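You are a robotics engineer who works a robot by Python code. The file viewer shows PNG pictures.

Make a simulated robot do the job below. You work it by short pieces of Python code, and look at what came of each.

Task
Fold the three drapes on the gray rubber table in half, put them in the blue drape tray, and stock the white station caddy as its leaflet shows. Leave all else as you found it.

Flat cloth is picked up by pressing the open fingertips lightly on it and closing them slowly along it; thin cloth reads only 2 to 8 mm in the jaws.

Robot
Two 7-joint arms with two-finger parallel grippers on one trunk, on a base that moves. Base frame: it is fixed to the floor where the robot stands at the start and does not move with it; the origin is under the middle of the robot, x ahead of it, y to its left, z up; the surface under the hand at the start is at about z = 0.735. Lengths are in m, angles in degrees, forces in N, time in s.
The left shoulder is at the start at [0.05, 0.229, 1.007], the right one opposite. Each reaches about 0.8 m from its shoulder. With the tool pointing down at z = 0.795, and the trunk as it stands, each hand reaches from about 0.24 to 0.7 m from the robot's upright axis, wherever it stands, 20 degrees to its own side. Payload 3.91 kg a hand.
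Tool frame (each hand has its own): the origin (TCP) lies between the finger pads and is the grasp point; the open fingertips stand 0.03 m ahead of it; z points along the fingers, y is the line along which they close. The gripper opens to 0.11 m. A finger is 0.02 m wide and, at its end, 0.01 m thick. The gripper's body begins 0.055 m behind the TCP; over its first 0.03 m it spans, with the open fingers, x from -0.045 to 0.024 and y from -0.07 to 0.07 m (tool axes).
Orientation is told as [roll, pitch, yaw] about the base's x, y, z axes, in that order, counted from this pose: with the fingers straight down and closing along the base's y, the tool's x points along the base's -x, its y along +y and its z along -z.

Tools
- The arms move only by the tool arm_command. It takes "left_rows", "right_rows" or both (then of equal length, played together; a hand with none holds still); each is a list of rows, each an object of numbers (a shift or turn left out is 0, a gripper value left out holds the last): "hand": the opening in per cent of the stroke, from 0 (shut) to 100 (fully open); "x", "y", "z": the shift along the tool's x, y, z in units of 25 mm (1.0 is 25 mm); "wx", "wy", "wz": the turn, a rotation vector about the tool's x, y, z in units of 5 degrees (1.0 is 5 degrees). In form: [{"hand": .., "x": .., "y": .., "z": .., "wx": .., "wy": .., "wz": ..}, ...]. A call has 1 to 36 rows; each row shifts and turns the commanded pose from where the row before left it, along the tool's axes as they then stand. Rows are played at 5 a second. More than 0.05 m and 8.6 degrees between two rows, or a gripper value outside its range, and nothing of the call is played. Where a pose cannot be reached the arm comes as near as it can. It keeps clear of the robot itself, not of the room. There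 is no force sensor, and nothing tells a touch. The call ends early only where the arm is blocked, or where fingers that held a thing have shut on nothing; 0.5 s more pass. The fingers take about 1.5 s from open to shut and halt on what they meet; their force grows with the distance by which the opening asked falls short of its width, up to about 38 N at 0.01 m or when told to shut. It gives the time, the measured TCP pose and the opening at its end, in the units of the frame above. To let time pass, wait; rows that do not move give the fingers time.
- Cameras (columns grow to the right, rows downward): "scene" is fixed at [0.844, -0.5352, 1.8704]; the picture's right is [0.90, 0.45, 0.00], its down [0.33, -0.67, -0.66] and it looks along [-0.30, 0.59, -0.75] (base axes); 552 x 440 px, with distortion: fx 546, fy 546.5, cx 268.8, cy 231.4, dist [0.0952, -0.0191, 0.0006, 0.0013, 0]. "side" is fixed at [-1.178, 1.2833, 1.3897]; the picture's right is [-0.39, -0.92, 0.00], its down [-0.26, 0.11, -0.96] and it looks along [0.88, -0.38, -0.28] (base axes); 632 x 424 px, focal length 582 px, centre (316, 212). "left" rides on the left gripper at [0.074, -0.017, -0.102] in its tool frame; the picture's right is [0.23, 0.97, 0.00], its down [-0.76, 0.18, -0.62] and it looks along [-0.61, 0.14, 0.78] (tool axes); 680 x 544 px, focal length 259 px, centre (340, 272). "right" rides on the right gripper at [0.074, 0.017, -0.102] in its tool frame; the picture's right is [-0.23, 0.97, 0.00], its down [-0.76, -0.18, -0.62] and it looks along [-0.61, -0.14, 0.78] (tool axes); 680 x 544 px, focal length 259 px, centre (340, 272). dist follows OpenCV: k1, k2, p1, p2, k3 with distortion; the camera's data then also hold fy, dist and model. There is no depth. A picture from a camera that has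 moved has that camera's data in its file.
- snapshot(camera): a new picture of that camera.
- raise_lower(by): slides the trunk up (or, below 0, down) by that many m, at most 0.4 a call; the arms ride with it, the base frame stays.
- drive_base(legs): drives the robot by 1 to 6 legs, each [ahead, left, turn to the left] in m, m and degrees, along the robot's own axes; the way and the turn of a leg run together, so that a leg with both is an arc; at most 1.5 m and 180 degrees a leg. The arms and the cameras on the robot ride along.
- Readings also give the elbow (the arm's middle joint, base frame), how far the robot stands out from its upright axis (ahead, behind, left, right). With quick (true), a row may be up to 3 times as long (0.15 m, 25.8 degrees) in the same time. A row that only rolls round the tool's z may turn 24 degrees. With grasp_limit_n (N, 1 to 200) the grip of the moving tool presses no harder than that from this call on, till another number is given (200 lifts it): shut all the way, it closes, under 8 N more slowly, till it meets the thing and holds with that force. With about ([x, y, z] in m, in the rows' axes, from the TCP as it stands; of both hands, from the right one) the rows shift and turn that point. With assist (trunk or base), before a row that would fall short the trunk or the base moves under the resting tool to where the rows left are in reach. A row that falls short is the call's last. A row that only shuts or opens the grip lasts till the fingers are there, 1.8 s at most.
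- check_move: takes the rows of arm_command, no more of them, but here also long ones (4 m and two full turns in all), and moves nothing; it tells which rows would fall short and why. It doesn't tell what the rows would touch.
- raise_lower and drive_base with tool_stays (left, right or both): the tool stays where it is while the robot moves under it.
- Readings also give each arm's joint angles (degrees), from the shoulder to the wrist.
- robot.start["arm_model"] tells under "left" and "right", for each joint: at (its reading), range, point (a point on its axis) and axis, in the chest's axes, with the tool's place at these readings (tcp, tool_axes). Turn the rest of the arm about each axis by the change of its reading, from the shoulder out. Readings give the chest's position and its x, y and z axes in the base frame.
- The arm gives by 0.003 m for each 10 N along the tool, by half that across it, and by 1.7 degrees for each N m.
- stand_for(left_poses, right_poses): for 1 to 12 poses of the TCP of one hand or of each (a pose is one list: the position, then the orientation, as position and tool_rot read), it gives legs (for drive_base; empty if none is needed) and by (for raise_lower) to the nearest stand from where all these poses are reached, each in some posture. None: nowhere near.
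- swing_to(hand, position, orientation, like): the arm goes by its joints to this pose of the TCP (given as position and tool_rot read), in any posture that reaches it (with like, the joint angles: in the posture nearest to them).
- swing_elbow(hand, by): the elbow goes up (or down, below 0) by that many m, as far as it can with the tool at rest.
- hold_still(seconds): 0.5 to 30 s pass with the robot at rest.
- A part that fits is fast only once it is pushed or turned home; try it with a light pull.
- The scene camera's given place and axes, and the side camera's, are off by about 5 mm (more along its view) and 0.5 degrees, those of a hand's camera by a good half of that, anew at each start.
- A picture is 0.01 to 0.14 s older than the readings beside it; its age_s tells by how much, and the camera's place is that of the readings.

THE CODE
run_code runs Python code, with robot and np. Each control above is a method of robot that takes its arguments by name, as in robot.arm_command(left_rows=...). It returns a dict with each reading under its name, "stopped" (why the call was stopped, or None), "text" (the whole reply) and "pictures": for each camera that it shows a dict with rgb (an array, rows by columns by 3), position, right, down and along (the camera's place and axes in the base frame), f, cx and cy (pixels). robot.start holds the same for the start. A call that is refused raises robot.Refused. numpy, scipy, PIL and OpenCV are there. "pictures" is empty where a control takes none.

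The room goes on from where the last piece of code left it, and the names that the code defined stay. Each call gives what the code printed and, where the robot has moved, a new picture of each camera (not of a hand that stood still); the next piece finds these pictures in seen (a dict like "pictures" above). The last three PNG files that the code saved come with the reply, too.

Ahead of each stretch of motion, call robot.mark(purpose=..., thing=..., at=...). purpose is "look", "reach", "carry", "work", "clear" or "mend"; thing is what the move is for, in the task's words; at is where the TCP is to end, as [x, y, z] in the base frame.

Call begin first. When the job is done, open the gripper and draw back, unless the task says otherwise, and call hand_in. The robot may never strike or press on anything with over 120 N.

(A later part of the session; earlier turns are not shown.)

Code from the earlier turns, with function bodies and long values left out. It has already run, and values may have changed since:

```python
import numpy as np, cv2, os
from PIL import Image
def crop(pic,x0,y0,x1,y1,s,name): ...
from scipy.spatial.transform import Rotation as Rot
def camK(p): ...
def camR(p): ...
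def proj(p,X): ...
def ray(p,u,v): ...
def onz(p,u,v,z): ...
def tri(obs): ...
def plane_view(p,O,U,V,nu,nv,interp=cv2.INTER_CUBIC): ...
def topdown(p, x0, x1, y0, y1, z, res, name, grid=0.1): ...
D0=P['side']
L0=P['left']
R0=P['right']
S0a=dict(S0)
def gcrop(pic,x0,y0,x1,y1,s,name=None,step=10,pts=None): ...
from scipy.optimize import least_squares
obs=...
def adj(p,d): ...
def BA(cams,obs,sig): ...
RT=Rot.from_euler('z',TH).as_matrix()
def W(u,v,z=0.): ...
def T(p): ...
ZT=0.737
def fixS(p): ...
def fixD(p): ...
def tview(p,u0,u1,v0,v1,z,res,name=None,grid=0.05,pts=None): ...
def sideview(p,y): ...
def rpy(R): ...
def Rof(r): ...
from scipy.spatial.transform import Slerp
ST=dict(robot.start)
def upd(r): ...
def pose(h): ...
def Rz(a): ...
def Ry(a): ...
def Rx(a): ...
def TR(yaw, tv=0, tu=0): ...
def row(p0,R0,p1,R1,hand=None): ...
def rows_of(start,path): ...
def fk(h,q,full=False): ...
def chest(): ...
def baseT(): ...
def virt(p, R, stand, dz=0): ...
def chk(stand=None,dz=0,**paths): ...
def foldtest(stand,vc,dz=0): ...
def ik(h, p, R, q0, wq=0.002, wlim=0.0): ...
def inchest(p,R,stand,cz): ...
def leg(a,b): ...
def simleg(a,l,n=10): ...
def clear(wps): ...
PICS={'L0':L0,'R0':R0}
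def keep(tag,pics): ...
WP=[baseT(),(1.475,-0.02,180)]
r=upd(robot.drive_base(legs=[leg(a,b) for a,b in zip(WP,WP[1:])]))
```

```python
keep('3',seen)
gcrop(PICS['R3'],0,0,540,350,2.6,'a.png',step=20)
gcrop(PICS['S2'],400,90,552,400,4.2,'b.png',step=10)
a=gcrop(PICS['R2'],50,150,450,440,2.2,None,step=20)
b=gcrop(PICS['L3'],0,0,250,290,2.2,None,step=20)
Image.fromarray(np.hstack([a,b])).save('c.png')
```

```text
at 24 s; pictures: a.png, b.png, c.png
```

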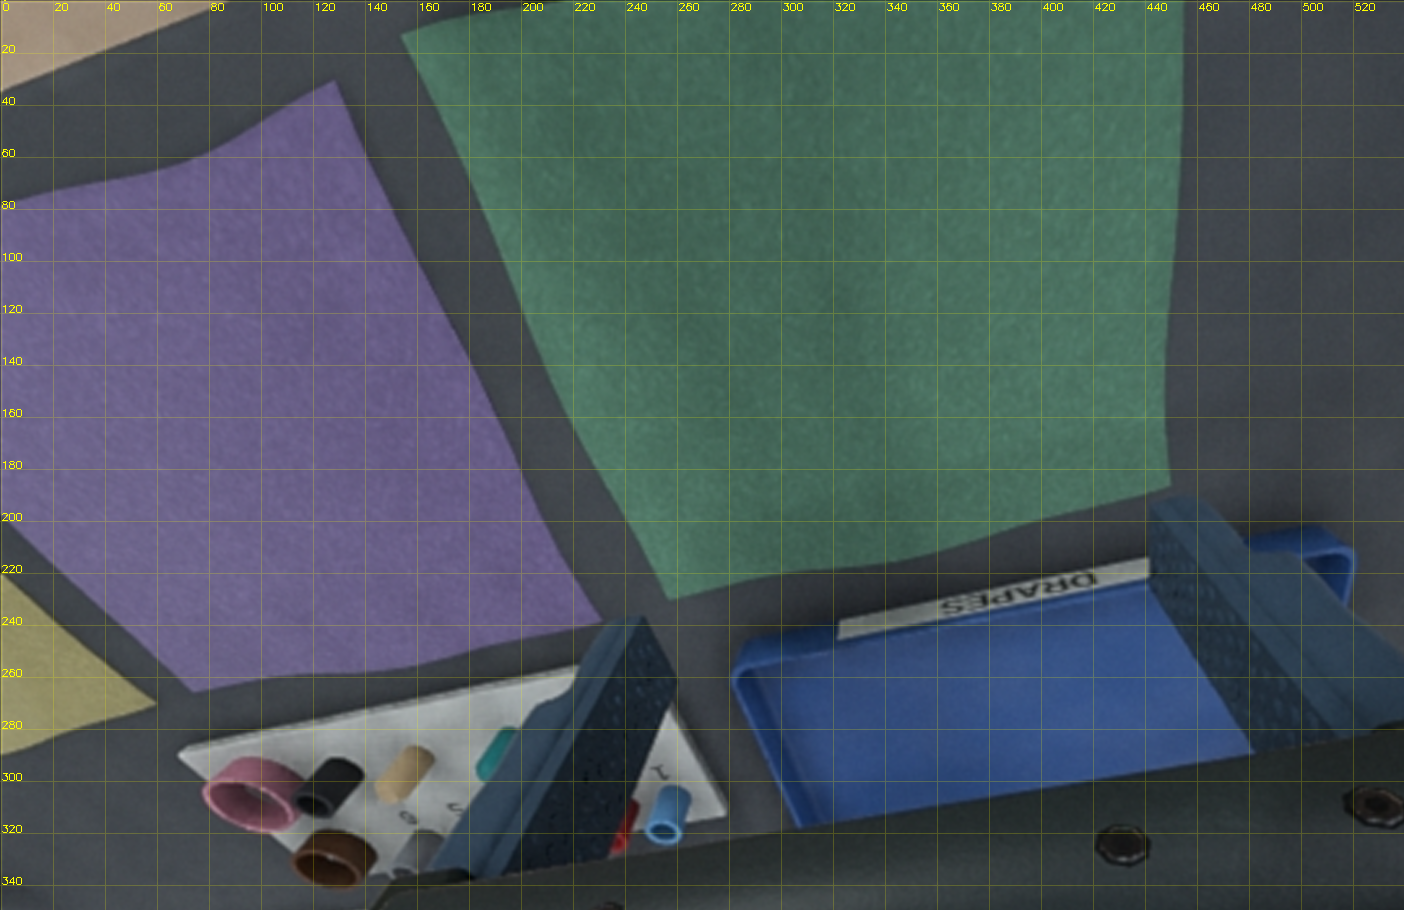

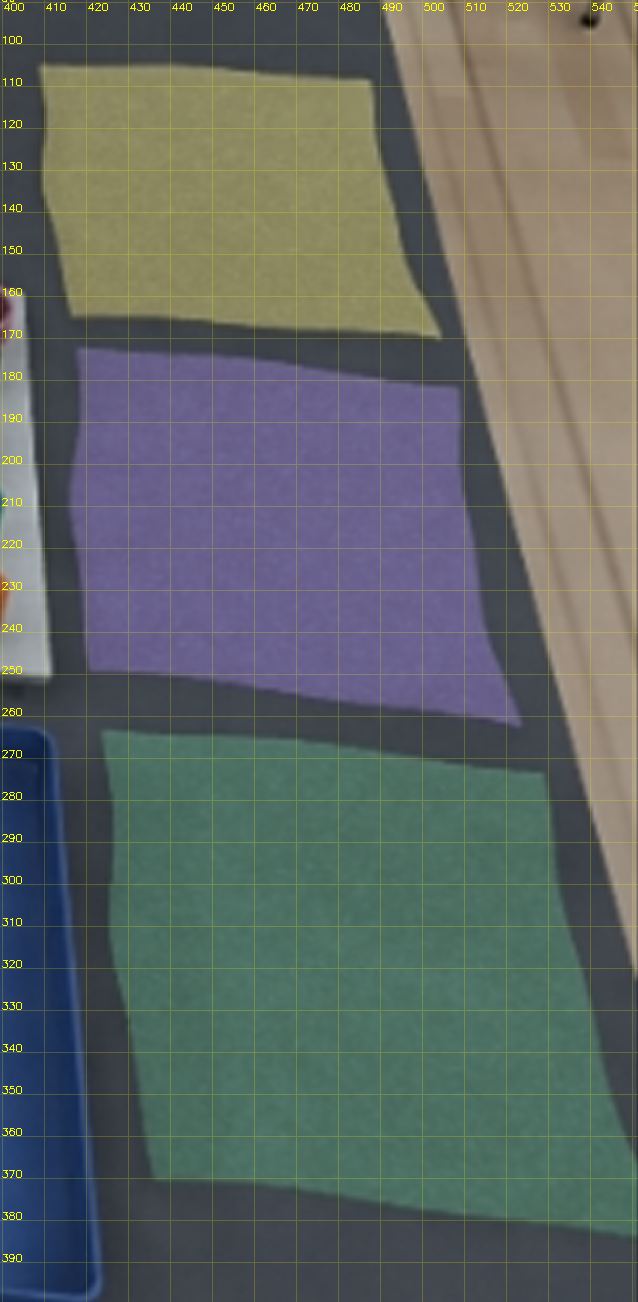

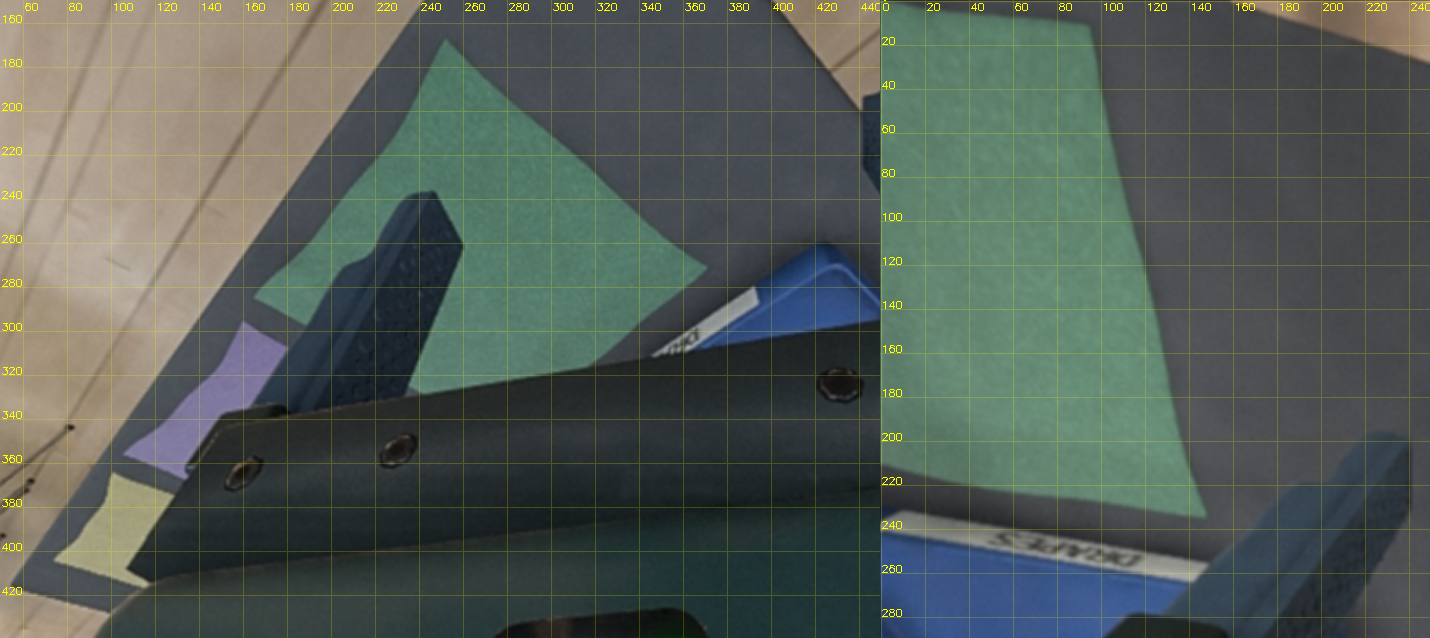

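```python
def px(x0,y0,s,**k): return {n:((a+0.5)/s-0.5+x0,(b+0.5)/s-0.5+y0) for n,(a,b) in k.items()}
PICS['L0']=dict(L0,st=dict(robot.start)); PICS['R0']=dict(R0,st=dict(robot.start)); PICS['S']=S0a; PICS['D']=D0
obs['R3']=px(0,0,2.6,g_ff=(401,34),g_bf=(668,600),g_bn=(1172,486),p_fn=(335,79),p_bf=(193,692),y_bn=(157,703),cd_nb=(726,815),s1=(664,831))
obs['S'].update(px(400,90,4.2,y_bf=(39,64),y_ff=(372,79),y_fn=(443,339),y_bn=(71,316),p_bf=(77,347),p_ff=(459,388),p_fn=(523,726),p_bn=(88,670),g_bf=(101,730),g_ff=(544,773),g_bn=(153,1179)))
obs['R2']=px(50,150,2.2,g_fn=(446,38),g_bn=(708,268),g_ff=(253,297),p_fn=(243,320),p_ff=(122,456),y_fn=(112,472),y_ff=(53,560))
obs['L3']=px(0,0,2.2,g_fn=(210,25),g_bn=(327,517))
GROUP={'L0':'La','L1':'La','L2':'La','L3':'La','R0':'Ra','R1':'Ra','R2':'Ra','R3':'Ra'}
def handcam(p,h,mount,off=np.zeros(6)):
    st=p['st']; Rt=Rof(st[h+'_tool_rot']); A=np.array(st['chest axes']).T; t=np.array(st[h+'_position'])
    q=adj(p,np.r_[Rt@mount[:3],Rt@mount[3:]])
    w=A@off[3:]; q=adj(q,np.r_[A@off[:3]+np.cross(w,q['position']-t),w]); return q
def BA2(obs,extra=None,verbose=True,pxs=0.5):
    cn=list(obs); names=sorted({k for o in obs.values() for k in o}); names=[n for n in names if sum(n in o for o in obs.values())>1]
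    groups=sorted({GROUP.get(c,c) for c in cn if c[0] in 'LR'}); hv=[c for c in cn if c[0] in 'LR']
    blocks=['S','D','mL','mR']+['g'+g for g in groups]+['v'+c for c in hv]
    sg=np.array([[.006]*3+[np.radians(.5)]*3]*2+[[.002]*3+[np.radians(.35)]*3]*2+[[.002]*3+[np.radians(.2)]*3]*len(groups)+[[.0003]*3+[np.radians(.06)]*3]*len(hv))
    nb=len(blocks)
    def cam(c,d):
        if c[0]=='S': return adj(PICS[c],d[0])
        if c[0]=='D': return adj(PICS[c],d[1])
        return handcam(PICS[c],'left' if c[0]=='L' else 'right',d[2 if c[0]=='L' else 3],d[blocks.index('g'+GROUP.get(c,c))]+d[blocks.index('v'+c)])
    X0=np.array([tri([(PICS[c],*obs[c][n]) for c in cn if n in obs[c]])[0] for n in names])
    idx={c:[k for k in obs[c] if k in names] for c in cn}
    def f(x):
        d=x[:6*nb].reshape(-1,6)*sg; X=x[6*nb:].reshape(-1,3)/1000; r=[x[:6*nb]]
        for c in cn:
            e=((proj(cam(c,d),X[[names.index(k) for k in idx[c]]])-np.array([obs[c][k] for k in idx[c]]))/pxs).ravel()
            r.append(np.sign(e)*np.sqrt(8*(np.sqrt(1+e*e/4)-1)))
        if extra: r.append(extra(dict(zip(names,X))))
        return np.concatenate(r)
    s=least_squares(f,np.r_[np.zeros(6*nb),X0.ravel()*1000],max_nfev=15)
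    d=s.x[:6*nb].reshape(-1,6)*sg; X=dict(zip(names,s.x[6*nb:].reshape(-1,3)/1000))
    out={c:cam(c,d) for c in cn}; D=dict(zip(blocks,d))
    if verbose:
        for b in blocks:
            if b[0]!='v': print(b,np.round(D[b][:3]*1000,1),np.round(np.degrees(D[b][3:]),2))
        for c in cn:
            e=np.array([proj(out[c],X[k])[0]-obs[c][k] for k in idx[c]]); n=np.linalg.norm(e,axis=1); print(c,'rms %.2f'%np.sqrt((e**2).mean()),'worst',idx[c][n.argmax()],n.max().round(1),end='; ')
        print()
    return out,X,D
CA,X,DD=BA2(obs)
dS,dD=DD['S'],DD['D']
for k,v in X.items(): print(k,T(v).round(4))
```

```text
S [-0.2 -0.9 -2.7] [-0.7  -0.04  0.02]
D [-1.   1.  -1.2] [ 0.42  0.34 -0.13]
mL [ 0.1 -0.2  1.4] [-0.32  0.19  0.19]
mR [-0.6 -2.  -1.8] [ 0.21 -0.01  0.25]
gLa [-0.1 -0.2 -1.4] [ 0.11  0.04 -0.06]
gRa [ 0.6 -2.   1.8] [-0.03  0.03 -0.06]
R0 rms 0.16 worst rk_nb 0.5; L0 rms 0.17 worst cd_nb 0.7; S rms 0.22 worst s1 0.6; D rms 0.22 worst rk_ff 0.6; R3 rms 0.14 worst s1 0.4; R2 rms 0.10 worst p_ff 0.2; L3 rms 0.16 worst g_bn 0.3; 
bot [0.4999 0.2521 0.8382]
cd_nb [0.7244 0.1522 0.7474]
cd_nf [0.8736 0.1544 0.7479]
g_bf [0.9035 0.1232 0.7364]
g_bn [ 0.9088 -0.1774  0.7379]
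g_ff [1.158  0.1198 0.7381]
g_fn [ 1.1625 -0.1813  0.7412]
jar [ 0.5822 -0.0057  0.793 ]
lf_bf [0.6717 0.8119 0.738 ]
lf_nb [0.4709 0.3944 0.7372]
lf_tf [0.5225 0.8109 0.9994]
mk [0.4803 0.1519 0.8768]
org [0.8144 0.8243 0.7873]
p_bf [0.9092 0.4707 0.7359]
p_ff [1.1626 0.4496 0.742 ]
p_fn [1.1528 0.1544 0.7373]
rk_ff [0.5058 0.1719 0.7457]
rk_nb [ 0.4568 -0.1165  0.7456]
rk_nf [ 0.5059 -0.1164  0.7462]
s1 [0.7533 0.181  0.7844]
s2 [0.7526 0.2237 0.7846]
s3 [0.7527 0.2663 0.7835]
s4 [0.7519 0.3087 0.7828]
s5 [0.7521 0.3506 0.7839]
tan [ 0.5648 -0.1948  0.759 ]
tb [0.4813 0.0279 0.848 ]
teal [0.6104 0.2869 0.7845]
tg [0.4816 0.0684 0.8481]
tgy [ 0.4813 -0.0121  0.8482]
tp [ 0.4812 -0.0524  0.8482]
tr [0.4822 0.1072 0.848 ]
ty [ 0.4812 -0.0926  0.8471]
y_bn [0.9068 0.5034 0.7358]
y_ff [1.1522 0.8049 0.737 ]
y_fn [1.1611 0.5035 0.7374]
at 24 s; pictures: none, as the robot has not moved
```

```python
from scipy.interpolate import PchipInterpolator
def calib(p,h):
    q=dict(p); q.setdefault('st',dict(ST)); return handcam(q,h,DD['mL' if h=='left' else 'mR'])
def cmask(im,col):
    h=cv2.cvtColor(im,cv2.COLOR_RGB2HSV).astype(int); H,S,V=h[...,0],h[...,1],h[...,2]
    if col=='g': m=(H>60)&(H<85)&(S>50)&(V>50)
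    if col=='p': m=(H>120)&(H<140)&(S>55)&(V>80)
    if col=='y': m=(H>20)&(H<36)&(S>55)&(V>80)
    n,l,st,c=cv2.connectedComponentsWithStats(m.astype(np.uint8))
    return l==1+st[1:,4].argmax()
def outline(p,col,box,z=ZT):
    u0,u1,v0,v1=box; m=cmask(tview(p,u0,u1,v0,v1,z,0.001,grid=0),col)
    vv,uu=np.nonzero(m); U=u0+uu*0.001; V=v1-vv*0.001
    print(col,'area %.4f centroid %.4f %.4f'%(m.sum()*1e-6,U.mean(),V.mean()),'v %.3f..%.3f'%(V.min(),V.max()))
    for v in np.linspace(V.min()+0.02,V.max()-0.02,7):
        k=abs(V-v)<0.0006; print('   v %.3f: %.3f %.3f mid %.4f'%(v,U[k].min(),U[k].max(),(U[k].min()+U[k].max())/2))
Sf=fixS(PICS['S2'])
outline(Sf,'g',(0.88,1.18,-0.2,0.14)); outline(Sf,'p',(0.88,1.18,0.14,0.49)); outline(Sf,'y',(0.87,1.175,0.49,0.85))
def spline(keys,n=None,vmax=0.035,wmax=7.5,ease=0.6):
    # keys: list of (p,R); gives n poses along a smooth path
    P=np.array([k[0] for k in keys]); Rs=Rot.from_matrix([k[1] for k in keys])
    seg=[max(np.linalg.norm(P[i+1]-P[i])/vmax,np.degrees((Rs[i].inv()*Rs[i+1]).magnitude())/wmax,0.05) for i in range(len(P)-1)]
    t=np.r_[0,np.cumsum(seg)]
    if n is None: return int(np.ceil(t[-1]*(1+ease*0.57)))
    s=np.arange(1,n+1)/n; s=(1-ease)*s+ease*(0.5-0.5*np.cos(np.pi*s)); tt=np.clip(s*t[-1],0,t[-1])
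    Pt=PchipInterpolator(t,P@RT)(tt)@RT.T; Rt=Slerp(t,Rs)(tt).as_matrix()
    return [(Pt[i],Rt[i]) for i in range(n)]
CMD={}
def cur(h):
    p,R=pose(h)
    return CMD.get(h,(p,R))
def plan(left=None,right=None,n=None,hand=None,**kw):
    ks={h:[cur(h)]+list(k) for h,k in(('left',left),('right',right)) if k}
    n=n or max(spline(k,None,**kw) for k in ks.values())
    out={}
    for h,k in ks.items():
        pa=spline(k,n,**kw); hd=hand.get(h) if isinstance(hand,dict) else hand
        out[h]=[(q[0],q[1],hd if i==0 else None) for i,q in enumerate(pa)]
    return out
def cat(*ps):
    return {h:sum([p[h] for p in ps],[]) for h in ps[0]}
def show():
    for h in('left','right'):
        p,R=pose(h); s='%s T %s gap %.4f q %s'%(h,T(p).round(4),ST[h+'_finger_gap'],ST[h+'_joint angles'])
        if h in CMD: s+=' | off cmd mm %s deg %.2f'%((T(p-CMD[h][0])*1000).round(1),np.degrees(Rot.from_matrix(R@CMD[h][1].T).magnitude()))
        print(s)
    print('base',np.round(baseT(),3),'chest z',ST['chest position'][2],'t',ST['time_s'])
def play(pa,check=True,**kw):
    a={h+'_rows':rows_of(cur(h),v) for h,v in pa.items()}
    if check:
        t=robot.check_move(**a)['text']
        if 'every row is in reach' not in t: raise RuntimeError(t)
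    r=upd(robot.arm_command(**a,**kw))
    for h,v in pa.items(): CMD[h]=(v[-1][0],v[-1][1])
    extra=[l for l in r['text'].split('\n') if l.split(':')[0] not in robot.start]
    if r['stopped'] or extra: print('STOPPED',r['stopped'],extra)
    show()
    if r['stopped']: CMD.clear()
    return r
def ikT(h,p,R,q0,stand=None,cz=None):
    return ik(h,*inchest(p,R,stand or baseT(),cz or ST['chest position'][2]),q0)
qL=[100,35,-100,100,90,-85,-30]; qR=ST['right_joint angles']
for u,z,t in[(1.033,0.86,0),(1.033,0.765,0),(0.96,0.9,15),(1.06,0.77,35)]:
    for h,v in(('left',-0.145),('right',0.087)):
        q,e,el=ikT(h,W(u,v,z),TR(90,t),qL if h=='left' else qR); print(h,q.round(0),round(e,2),el.round(2))
print(TR(90,35)[:,2]@RT)
```

```text
g area 0.0744 centroid 1.0284 -0.0246 v -0.176..0.129
   v -0.156: 0.907 1.151 mid 1.0290
   v -0.112: 0.906 1.153 mid 1.0295
   v -0.068: 0.902 1.151 mid 1.0265
   v -0.023: 0.899 1.152 mid 1.0255
   v 0.021: 0.903 1.150 mid 1.0265
   v 0.065: 0.908 1.154 mid 1.0310
   v 0.109: 0.905 1.158 mid 1.0315
p area 0.0761 centroid 1.0262 0.3152 v 0.155..0.472
   v 0.175: 0.898 1.152 mid 1.0250
   v 0.221: 0.898 1.145 mid 1.0215
   v 0.267: 0.897 1.147 mid 1.0220
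   v 0.314: 0.895 1.151 mid 1.0230
   v 0.360: 0.901 1.152 mid 1.0265
   v 0.406: 0.908 1.157 mid 1.0325
   v 0.452: 0.908 1.161 mid 1.0345
y area 0.0726 centroid 1.0234 0.6543 v 0.505..0.806
   v 0.525: 0.906 1.155 mid 1.0305
   v 0.568: 0.903 1.147 mid 1.0250
   v 0.612: 0.899 1.145 mid 1.0220
   v 0.655: 0.895 1.144 mid 1.0195
   v 0.699: 0.899 1.143 mid 1.0210
   v 0.742: 0.902 1.144 mid 1.0230
   v 0.786: 0.900 1.147 mid 1.0235
left [102.  33. -96. 104.  99. -88. -21.] 0.0 [0.32 0.38 0.05]
right [ 114.   34. -112.  105.  -73.   78.  -23.] 0.02 [ 0.3  -0.39  0.1 ]
left [  92.   33. -102.  103.   89.  -79.  -20.] 0.0 [0.32 0.38 0.01]
right [  99.   34. -111.  105.  -87.   73.  -20.] 0.03 [ 0.32 -0.39  0.03]
left [105.  31. -96.  97.  89. -84. -25.] 0.0 [0.32 0.37 0.07]
right [ 111.   33. -104.   98.  -86.   79.  -25.] 0.02 [ 0.3  -0.38  0.09]
left [  86.   38. -104.  131.   41.  -84.    9.] 0.02 [ 0.3   0.4  -0.02]
right [  71.   42.  -89.  132. -143.   91.    0.] 0.03 [ 0.28 -0.42 -0.08]
[-5.73576436e-01 -1.50476358e-17 -8.19152044e-01]
at 24 s; pictures: none, as the robot has not moved
```

```python
robot.mark(purpose='reach',thing='green drape',at=list(W(1.03,-0.142,0.775)))
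p=W(1.04,-0.22,0.90); q,e,el=ikT('left',p,TR(90),[100,35,-100,100,90,-85,-30]); print(q)
r=upd(robot.swing_to(hand='left',position=p.tolist(),orientation=rpy(TR(90)).tolist(),like=q.tolist())); show()
pa=plan(left=[(W(1.03,-0.15,0.84),TR(90)),(W(1.03,-0.142,0.78),TR(90))],right=[(W(1.028,0.075,0.86),TR(90)),(W(1.03,0.087,0.78),TR(90))],hand=55)
r=play(pa)
```

```text
[106.29632808  45.75210692 -95.00648636 107.43056399 102.82668783
 -93.00761481 -29.05533055]
left T [ 1.0399 -0.2195  0.8996] gap 0.1098 q [103.3, 45.8, -91.4, 107.5, 101.2, -95.1, -28.4]
right T [ 1.0018 -0.0412  0.9979] gap 0.1098 q [115.9, 9.1, -93.8, 73.8, -65.3, 97.3, -114.6]
base [ 1.47000e+00 -3.20000e-02 -1.79426e+02] chest z 1.0068 t 28.5
STOPPED None ["left joints allow a turn about the tool's z of: [150.0, -190.0]", "right joints allow a turn about the tool's z of: [200.0, -150.0]"]
left T [ 1.03   -0.1419  0.7805] gap 0.0604 q [91.3, 32.6, -98.2, 103.0, 89.4, -82.3, -20.2] | off cmd mm [0.  0.1 0.5] deg 0.22
right T [1.0299 0.0869 0.7796] gap 0.0604 q [106.8, 31.3, -117.9, 104.6, -80.2, 68.6, -21.5] | off cmd mm [-0.1 -0.1 -0.4] deg 0.14
base [ 1.47000e+00 -3.20000e-02 -1.79428e+02] chest z 1.0068 t 32.8
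at 33 s; pictures: scene, right, left, side
```

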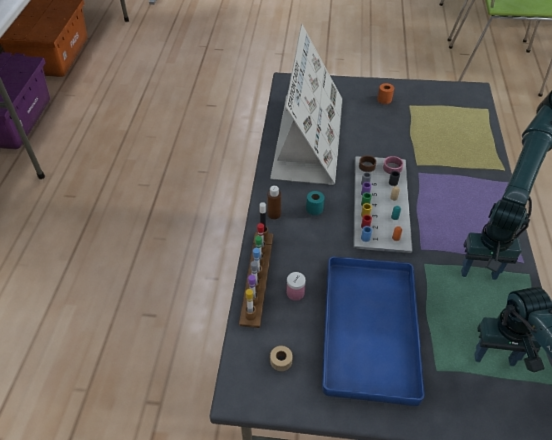

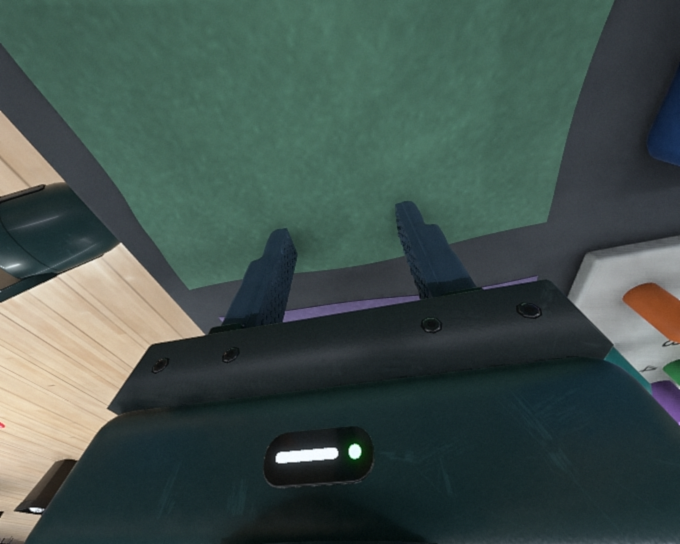

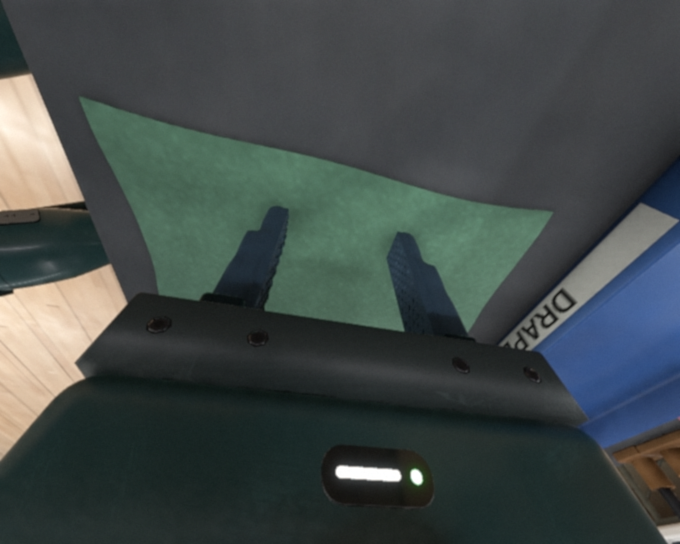

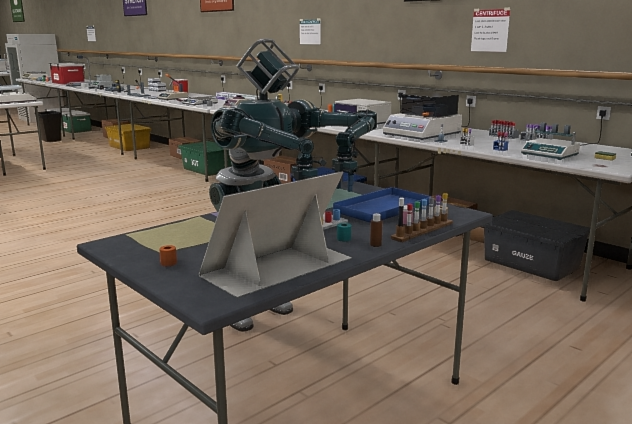

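```python
keep('4',seen)
def play(pa,check=True,**kw):
    a={h+'_rows':rows_of(cur(h),v) for h,v in pa.items()}
    if check:
        t=robot.check_move(**a)['text']
        if 'every row is in reach' not in t: raise RuntimeError(t)
    r=upd(robot.arm_command(**a,**kw))
    for h,v in pa.items(): CMD[h]=(v[-1][0],v[-1][1])
    extra=[l for l in r['text'].split('\n') if l.split(':')[0] not in robot.start and 'joints allow' not in l]
    if r['stopped'] or extra: print('NOTE',r['stopped'],extra)
    show()
    if r['stopped']: CMD.clear()
    return r
Lc=calib(PICS['L4'],'left'); Rc=calib(PICS['R4'],'right')
for z in(0.733,0.737,0.741):
    print(z,[T(onz(Lc,*uv,z)).round(4)[:2] for uv in[(78.5,96),(554,211)]],[T(onz(Rc,*uv,z)).round(4)[:2] for uv in[(190,290),(548.5,222)]])
for c,h in((Lc,'left'),(Rc,'right')):
    p,R=pose(h); pts=[p+R@np.array([sx*0.01,sy*0.0302,0.03]) for sx in(-1,1) for sy in(-1,1)]
    gcrop(c,230,170,470,300,5,h+'.png',step=20,pts=proj(c,pts))
a=tview(Lc,0.86,1.2,-0.22,0.0,ZT,0.0006,grid=0.05); b=tview(Rc,0.86,1.2,-0.06,0.16,ZT,0.0006,grid=0.05)
Image.fromarray(np.vstack([b,a])).save('a.png')
```

```text
0.733 [array([ 1.165 , -0.1766]), array([ 0.9017, -0.1766])] [array([1.1636, 0.1218]), array([0.9027, 0.122 ])]
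0.737 [array([ 1.1618, -0.1777]), array([ 0.9056, -0.1776])] [array([1.1596, 0.119 ]), array([0.9057, 0.1191])]
0.741 [array([ 1.1587, -0.1787]), array([ 0.9096, -0.1787])] [array([1.1556, 0.1161]), array([0.9086, 0.1162])]
at 33 s; pictures: left.png, right.png, a.png
```

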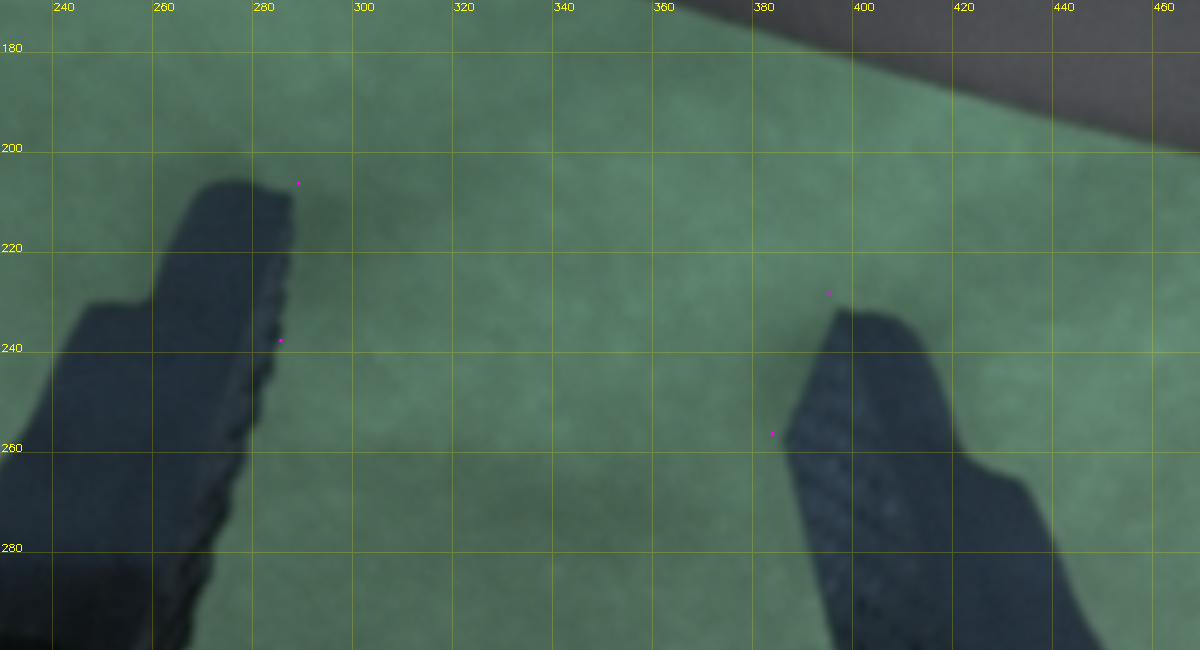

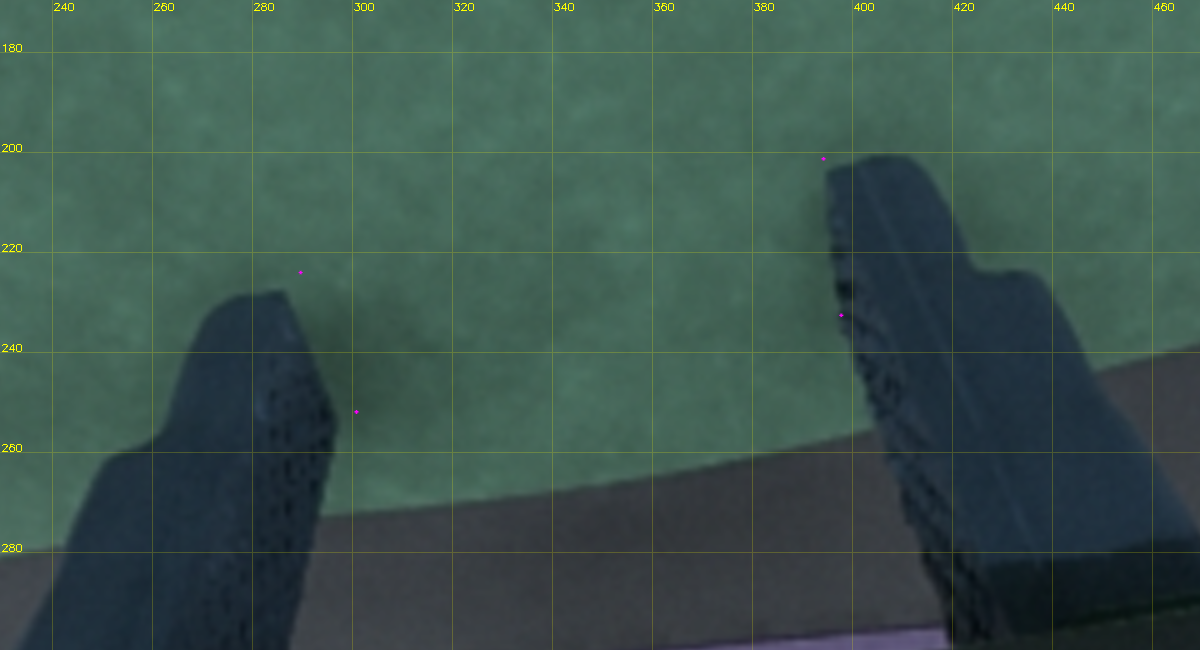

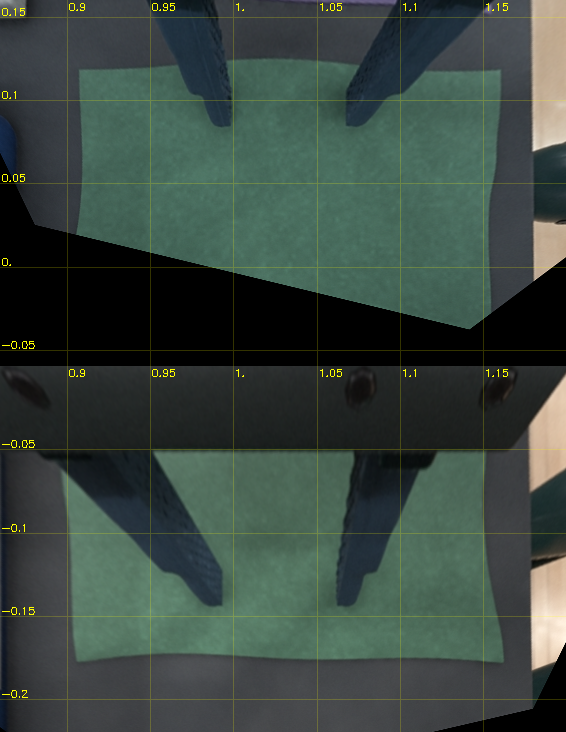

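```python
robot.mark(purpose='reach',thing='green drape',at=list(W(1.03,-0.142,0.764)))
r=play(plan(left=[(W(1.0295,-0.142,0.7645),TR(90))],right=[(W(1.031,0.087,0.7635),TR(90))],n=4))
```

```text
left T [ 1.0301 -0.142   0.7684] gap 0.0604 q [89.9, 32.4, -98.7, 102.5, 88.0, -81.3, -20.3] | off cmd mm [0.6 0.  3.9] deg 0.25
right T [1.0312 0.0867 0.7653] gap 0.0604 q [105.1, 31.0, -118.6, 104.4, -81.9, 67.2, -20.9] | off cmd mm [ 0.2 -0.3  1.8] deg 0.10
base [ 1.47000e+00 -3.20000e-02 -1.79426e+02] chest z 1.007 t 33.9
at 34 s; pictures: scene, right, left, side
```

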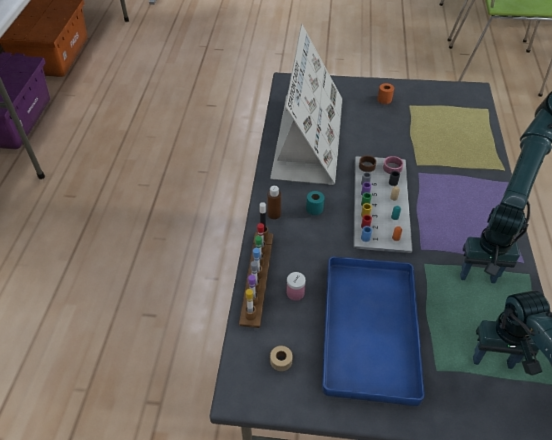

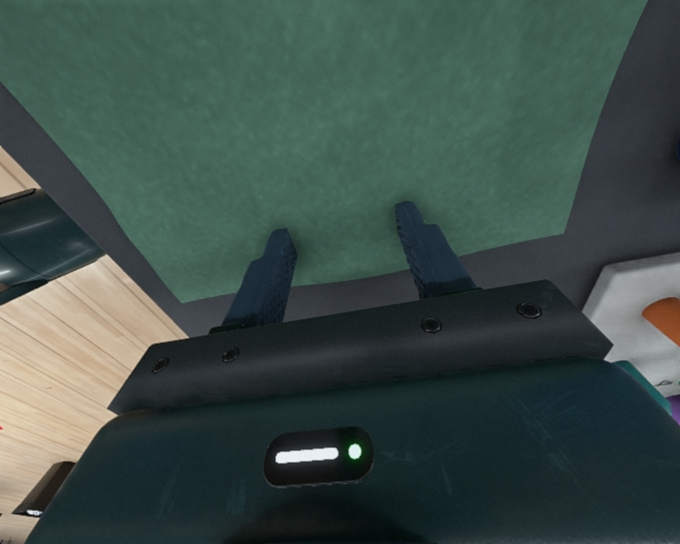

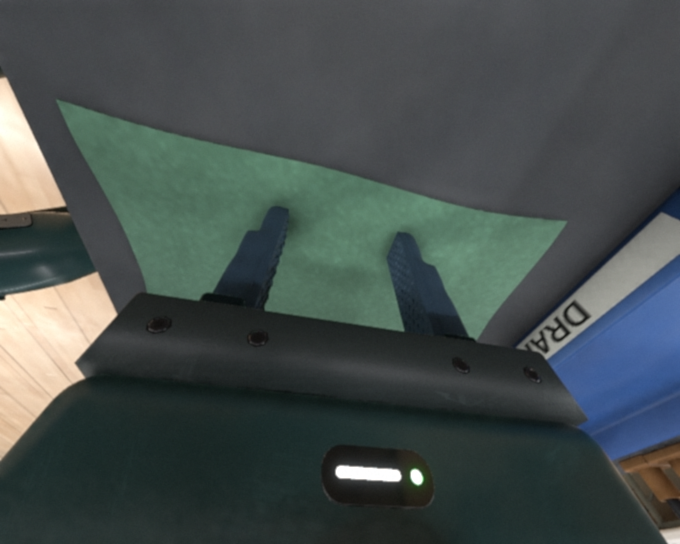

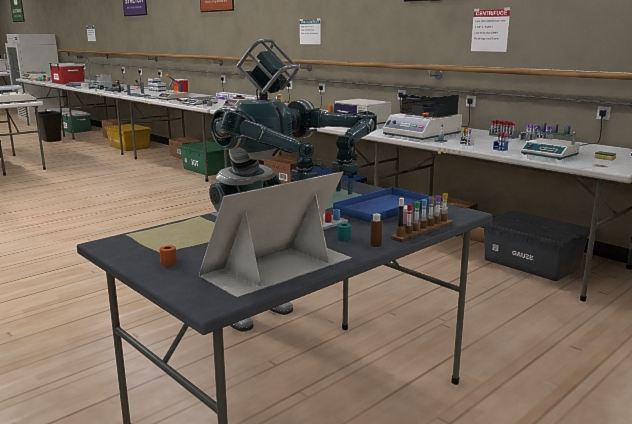

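```python
keep('5',seen)
def closing(h0,n,dz={},hs=('left','right')):
    out={}
    for h in hs:
        p,R=cur(h); p=p+np.array([0,0,dz.get(h,0)])
        out[h]=[(p,R,v) for v in np.linspace(h0,0,n+1)[1:]]+[(p,R,0)]
    return out
robot.mark(purpose='work',thing='green drape',at=list(W(1.03,-0.142,0.764)))
r=play(closing(55,9,dz=dict(left=-0.0005,right=-0.001)))
```

```text
left T [ 1.0295 -0.141   0.7683] gap 0.0023 q [89.8, 32.2, -98.7, 102.4, 87.8, -81.4, -20.2] | off cmd mm [0.  1.  4.3] deg 0.20
right T [1.0309 0.0863 0.7653] gap 0.0023 q [105.0, 31.2, -118.5, 104.4, -81.9, 67.0, -21.3] | off cmd mm [-0.1 -0.7  2.8] deg 0.44
base [ 1.47000e+00 -3.20000e-02 -1.79426e+02] chest z 1.0068 t 38.0
at 38 s; pictures: scene, right, left, side
```

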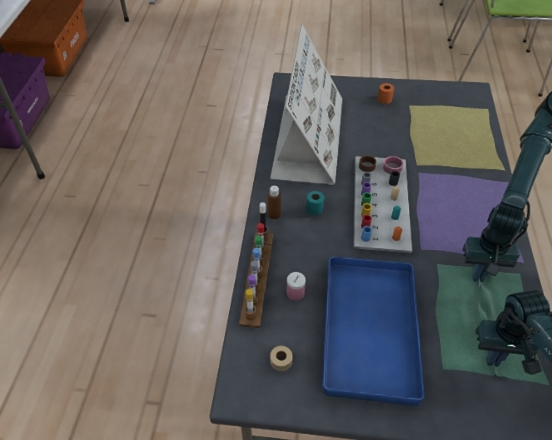

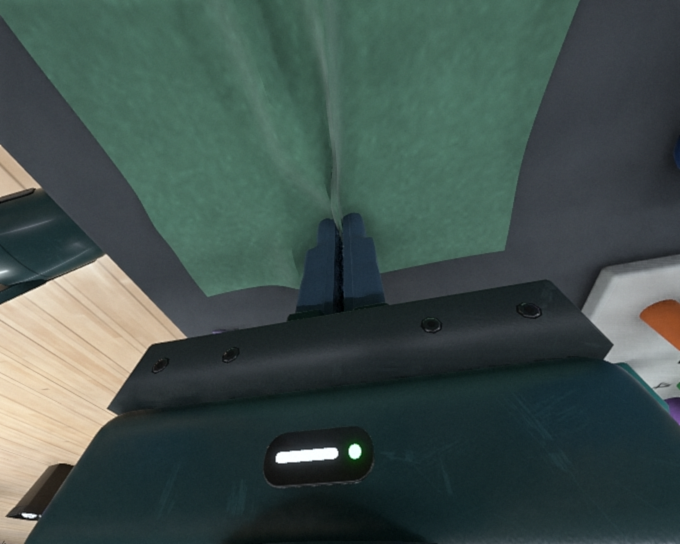

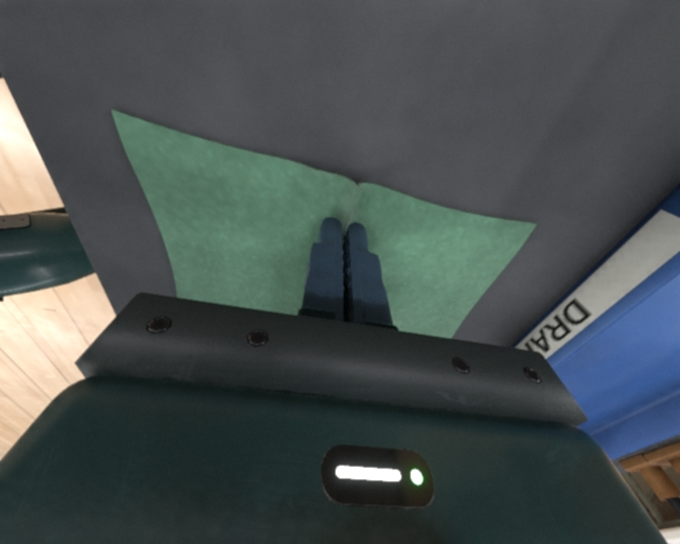

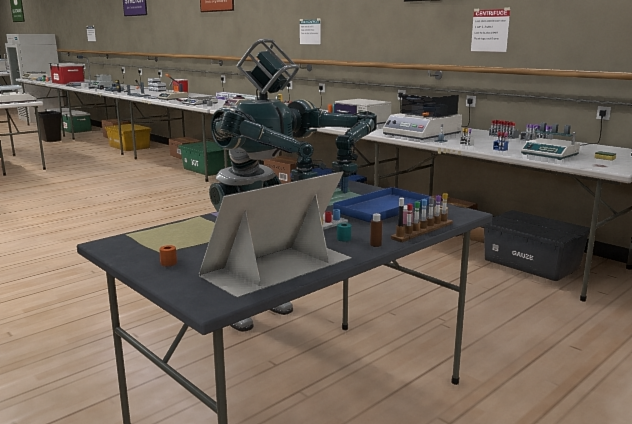

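```python
keep('6',seen)
Lc=calib(PICS['L6'],'left'); Rc=calib(PICS['R6'],'right')
print([T(onz(Lc,*uv,0.738)).round(4)[:2] for uv in[(111,109),(536,224)]],[T(onz(Rc,*uv,0.737)).round(4)[:2] for uv in[(206,296),(506,250)]])
a=tview(Lc,0.86,1.2,-0.22,0.0,ZT,0.0006,grid=0.05); b=tview(Rc,0.86,1.2,-0.06,0.16,ZT,0.0006,grid=0.05)
Image.fromarray(np.vstack([b,a])).save('a.png')
gcrop(seen['scene'],410,230,552,400,6,'b.png',step=0)
```

```text
[array([ 1.1386, -0.1786]), array([ 0.9214, -0.1708])] [array([1.1378, 0.1158]), array([0.9374, 0.122 ])]
at 38 s; pictures: a.png, b.png
```

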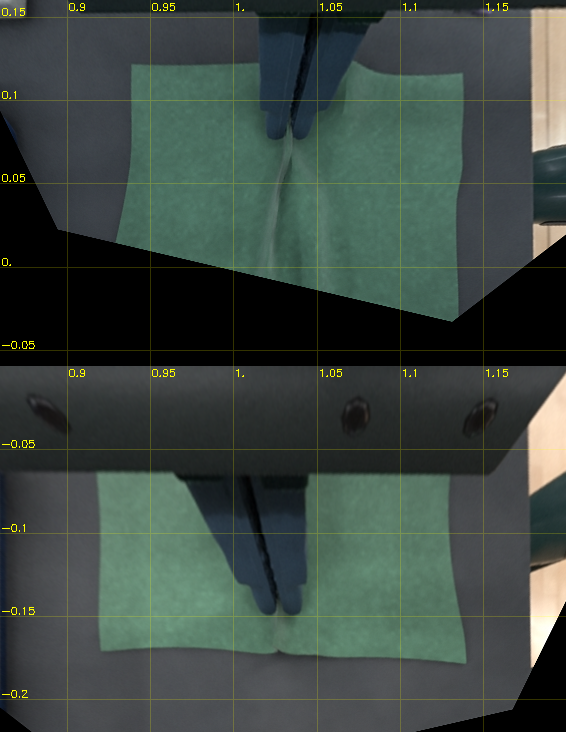

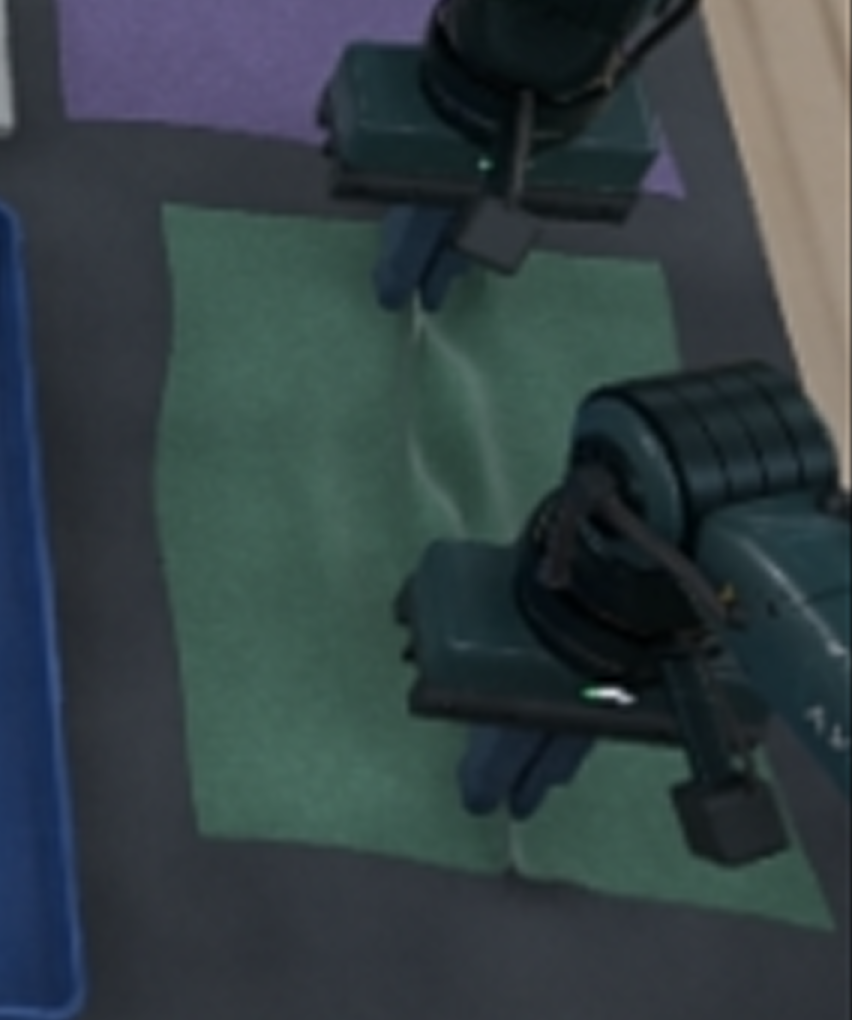

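```python
def F(u,v,h,t=0,yaw=90):
    R=TR(yaw,t); return (W(u,v,ZT+h)-0.03*R[:,2],R)
robot.mark(purpose='work',thing='green drape',at=list(F(0.96,-0.142,0.13)[0]))
r=play(plan(left=[F(1.025,-0.143,0.06),F(0.99,-0.143,0.12,5),F(0.955,-0.143,0.13,10)],right=[F(1.025,0.088,0.06),F(0.99,0.088,0.12,5),F(0.955,0.088,0.13,10)],vmax=0.022))
```

```text
left T [ 0.96   -0.1426  0.8974] gap 0.0023 q [102.5, 29.4, -93.0, 91.8, 92.9, -87.9, -28.4] | off cmd mm [-0.2  0.4  0.9] deg 0.67
right T [0.9607 0.0871 0.8963] gap 0.0023 q [116.6, 29.9, -112.3, 94.2, -76.0, 75.3, -30.1] | off cmd mm [ 0.5 -0.9 -0.2] deg 0.57
base [ 1.47000e+00 -3.20000e-02 -1.79428e+02] chest z 1.0065 t 40.7
at 41 s; pictures: scene, right, left, side
```

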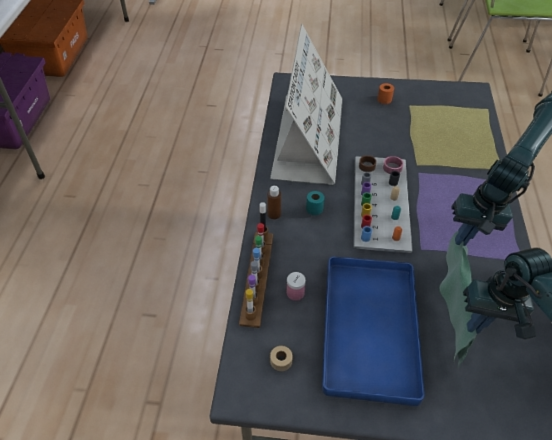

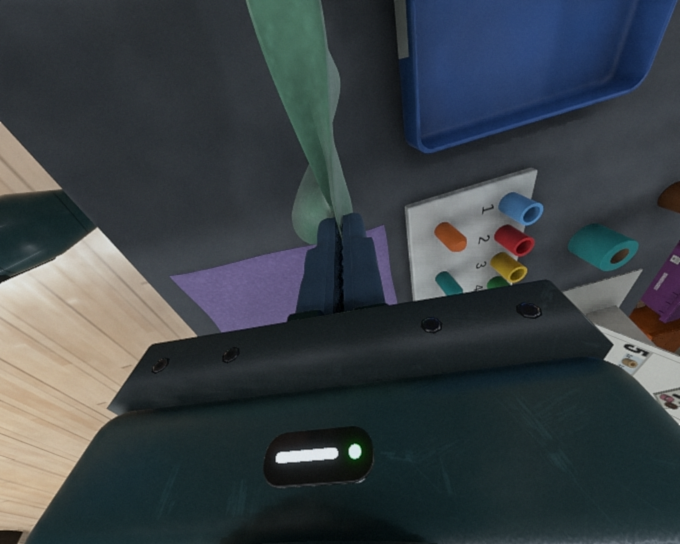

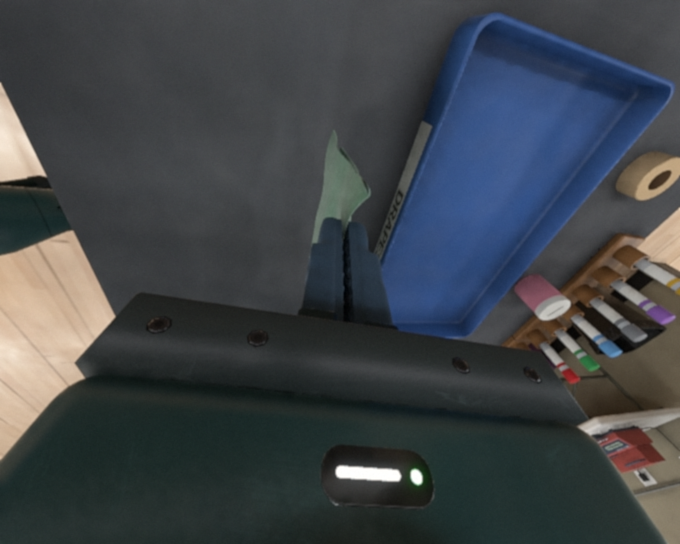

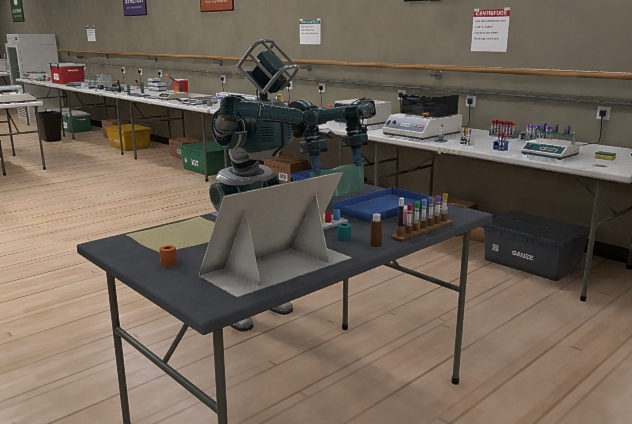

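```python
keep('7',seen)
def lay(vl,vr,u0,h0=0.0,L=0.118,t=35):
    k=lambda v:[F(u0+0.006,v,h0+0.10,12),F(u0+0.5*L,v,h0+0.055,25),F(u0+L,v,h0+0.013,t)]
    return plan(left=k(vl),right=k(vr),vmax=0.014,wmax=5)
def letgo(op=20,back=0.045,up=0.02,du=0.0):
    out={}
    for h in('left','right'):
        p,R=cur(h); k=[(p,R),(p-0.5*back*R[:,2]+W(du*0.7,0,0),R),(p-back*R[:,2]+W(du,0,up),R)]
        out[h]=[(p,R,op)]+[(q[0],q[1],None) for q in spline(k,6)]
    return out
robot.mark(purpose='work',thing='green drape',at=list(F(1.073,-0.143,0.013,35)[0]))
r=play(lay(-0.143,0.088,0.955))
for h in('left','right'): Image.fromarray(r['pictures'][h]['rgb']).save(h+'.png') if h in r['pictures'] else None
robot.mark(purpose='clear',thing='green drape',at=list(cur('left')[0]+W(0.035,0,0.055)))
r=play(letgo(du=0.012))
```

```text
left T [ 1.0908 -0.1426  0.7753] gap 0.0023 q [90.6, 36.3, -108.7, 136.5, 42.5, -85.6, 16.4] | off cmd mm [0.6 0.4 0.7] deg 0.14
right T [1.0902 0.0883 0.7742] gap 0.0023 q [108.6, 32.2, -127.3, 138.2, -135.3, 73.3, 28.3] | off cmd mm [-0.   0.3 -0.4] deg 0.22
base [ 1.47000e+00 -3.20000e-02 -1.79426e+02] chest z 1.0062 t 46.1
Traceback (most recent call last):
  File "code23", line 16, in <module>
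    r=play(letgo(du=0.012))
  File "code18", line 7, in play
    if 'every row is in reach' not in t: raise RuntimeError(t)
                                         ^^^^^^^^^^^^^^^^^^^^^
RuntimeError: left hand would fall short: row 6 (row 6: joint 4 at its end (1 is at the shoulder); short by 0.007 m and 0.0 degrees; the last pose is in reach with the trunk moved by 0.05 m; with assist the robot looks for a place from which the rows are in reach)
right hand would fall short: row 5, 6 (row 5: joint 4 at its end (1 is at the shoulder); short by 0.013 m and 0.0 degrees; the last pose is in reach with the trunk moved by 0.1 m; with assist the robot looks for a place from which the rows are in reach)
at 46 s; pictures: scene, right, left, side
```

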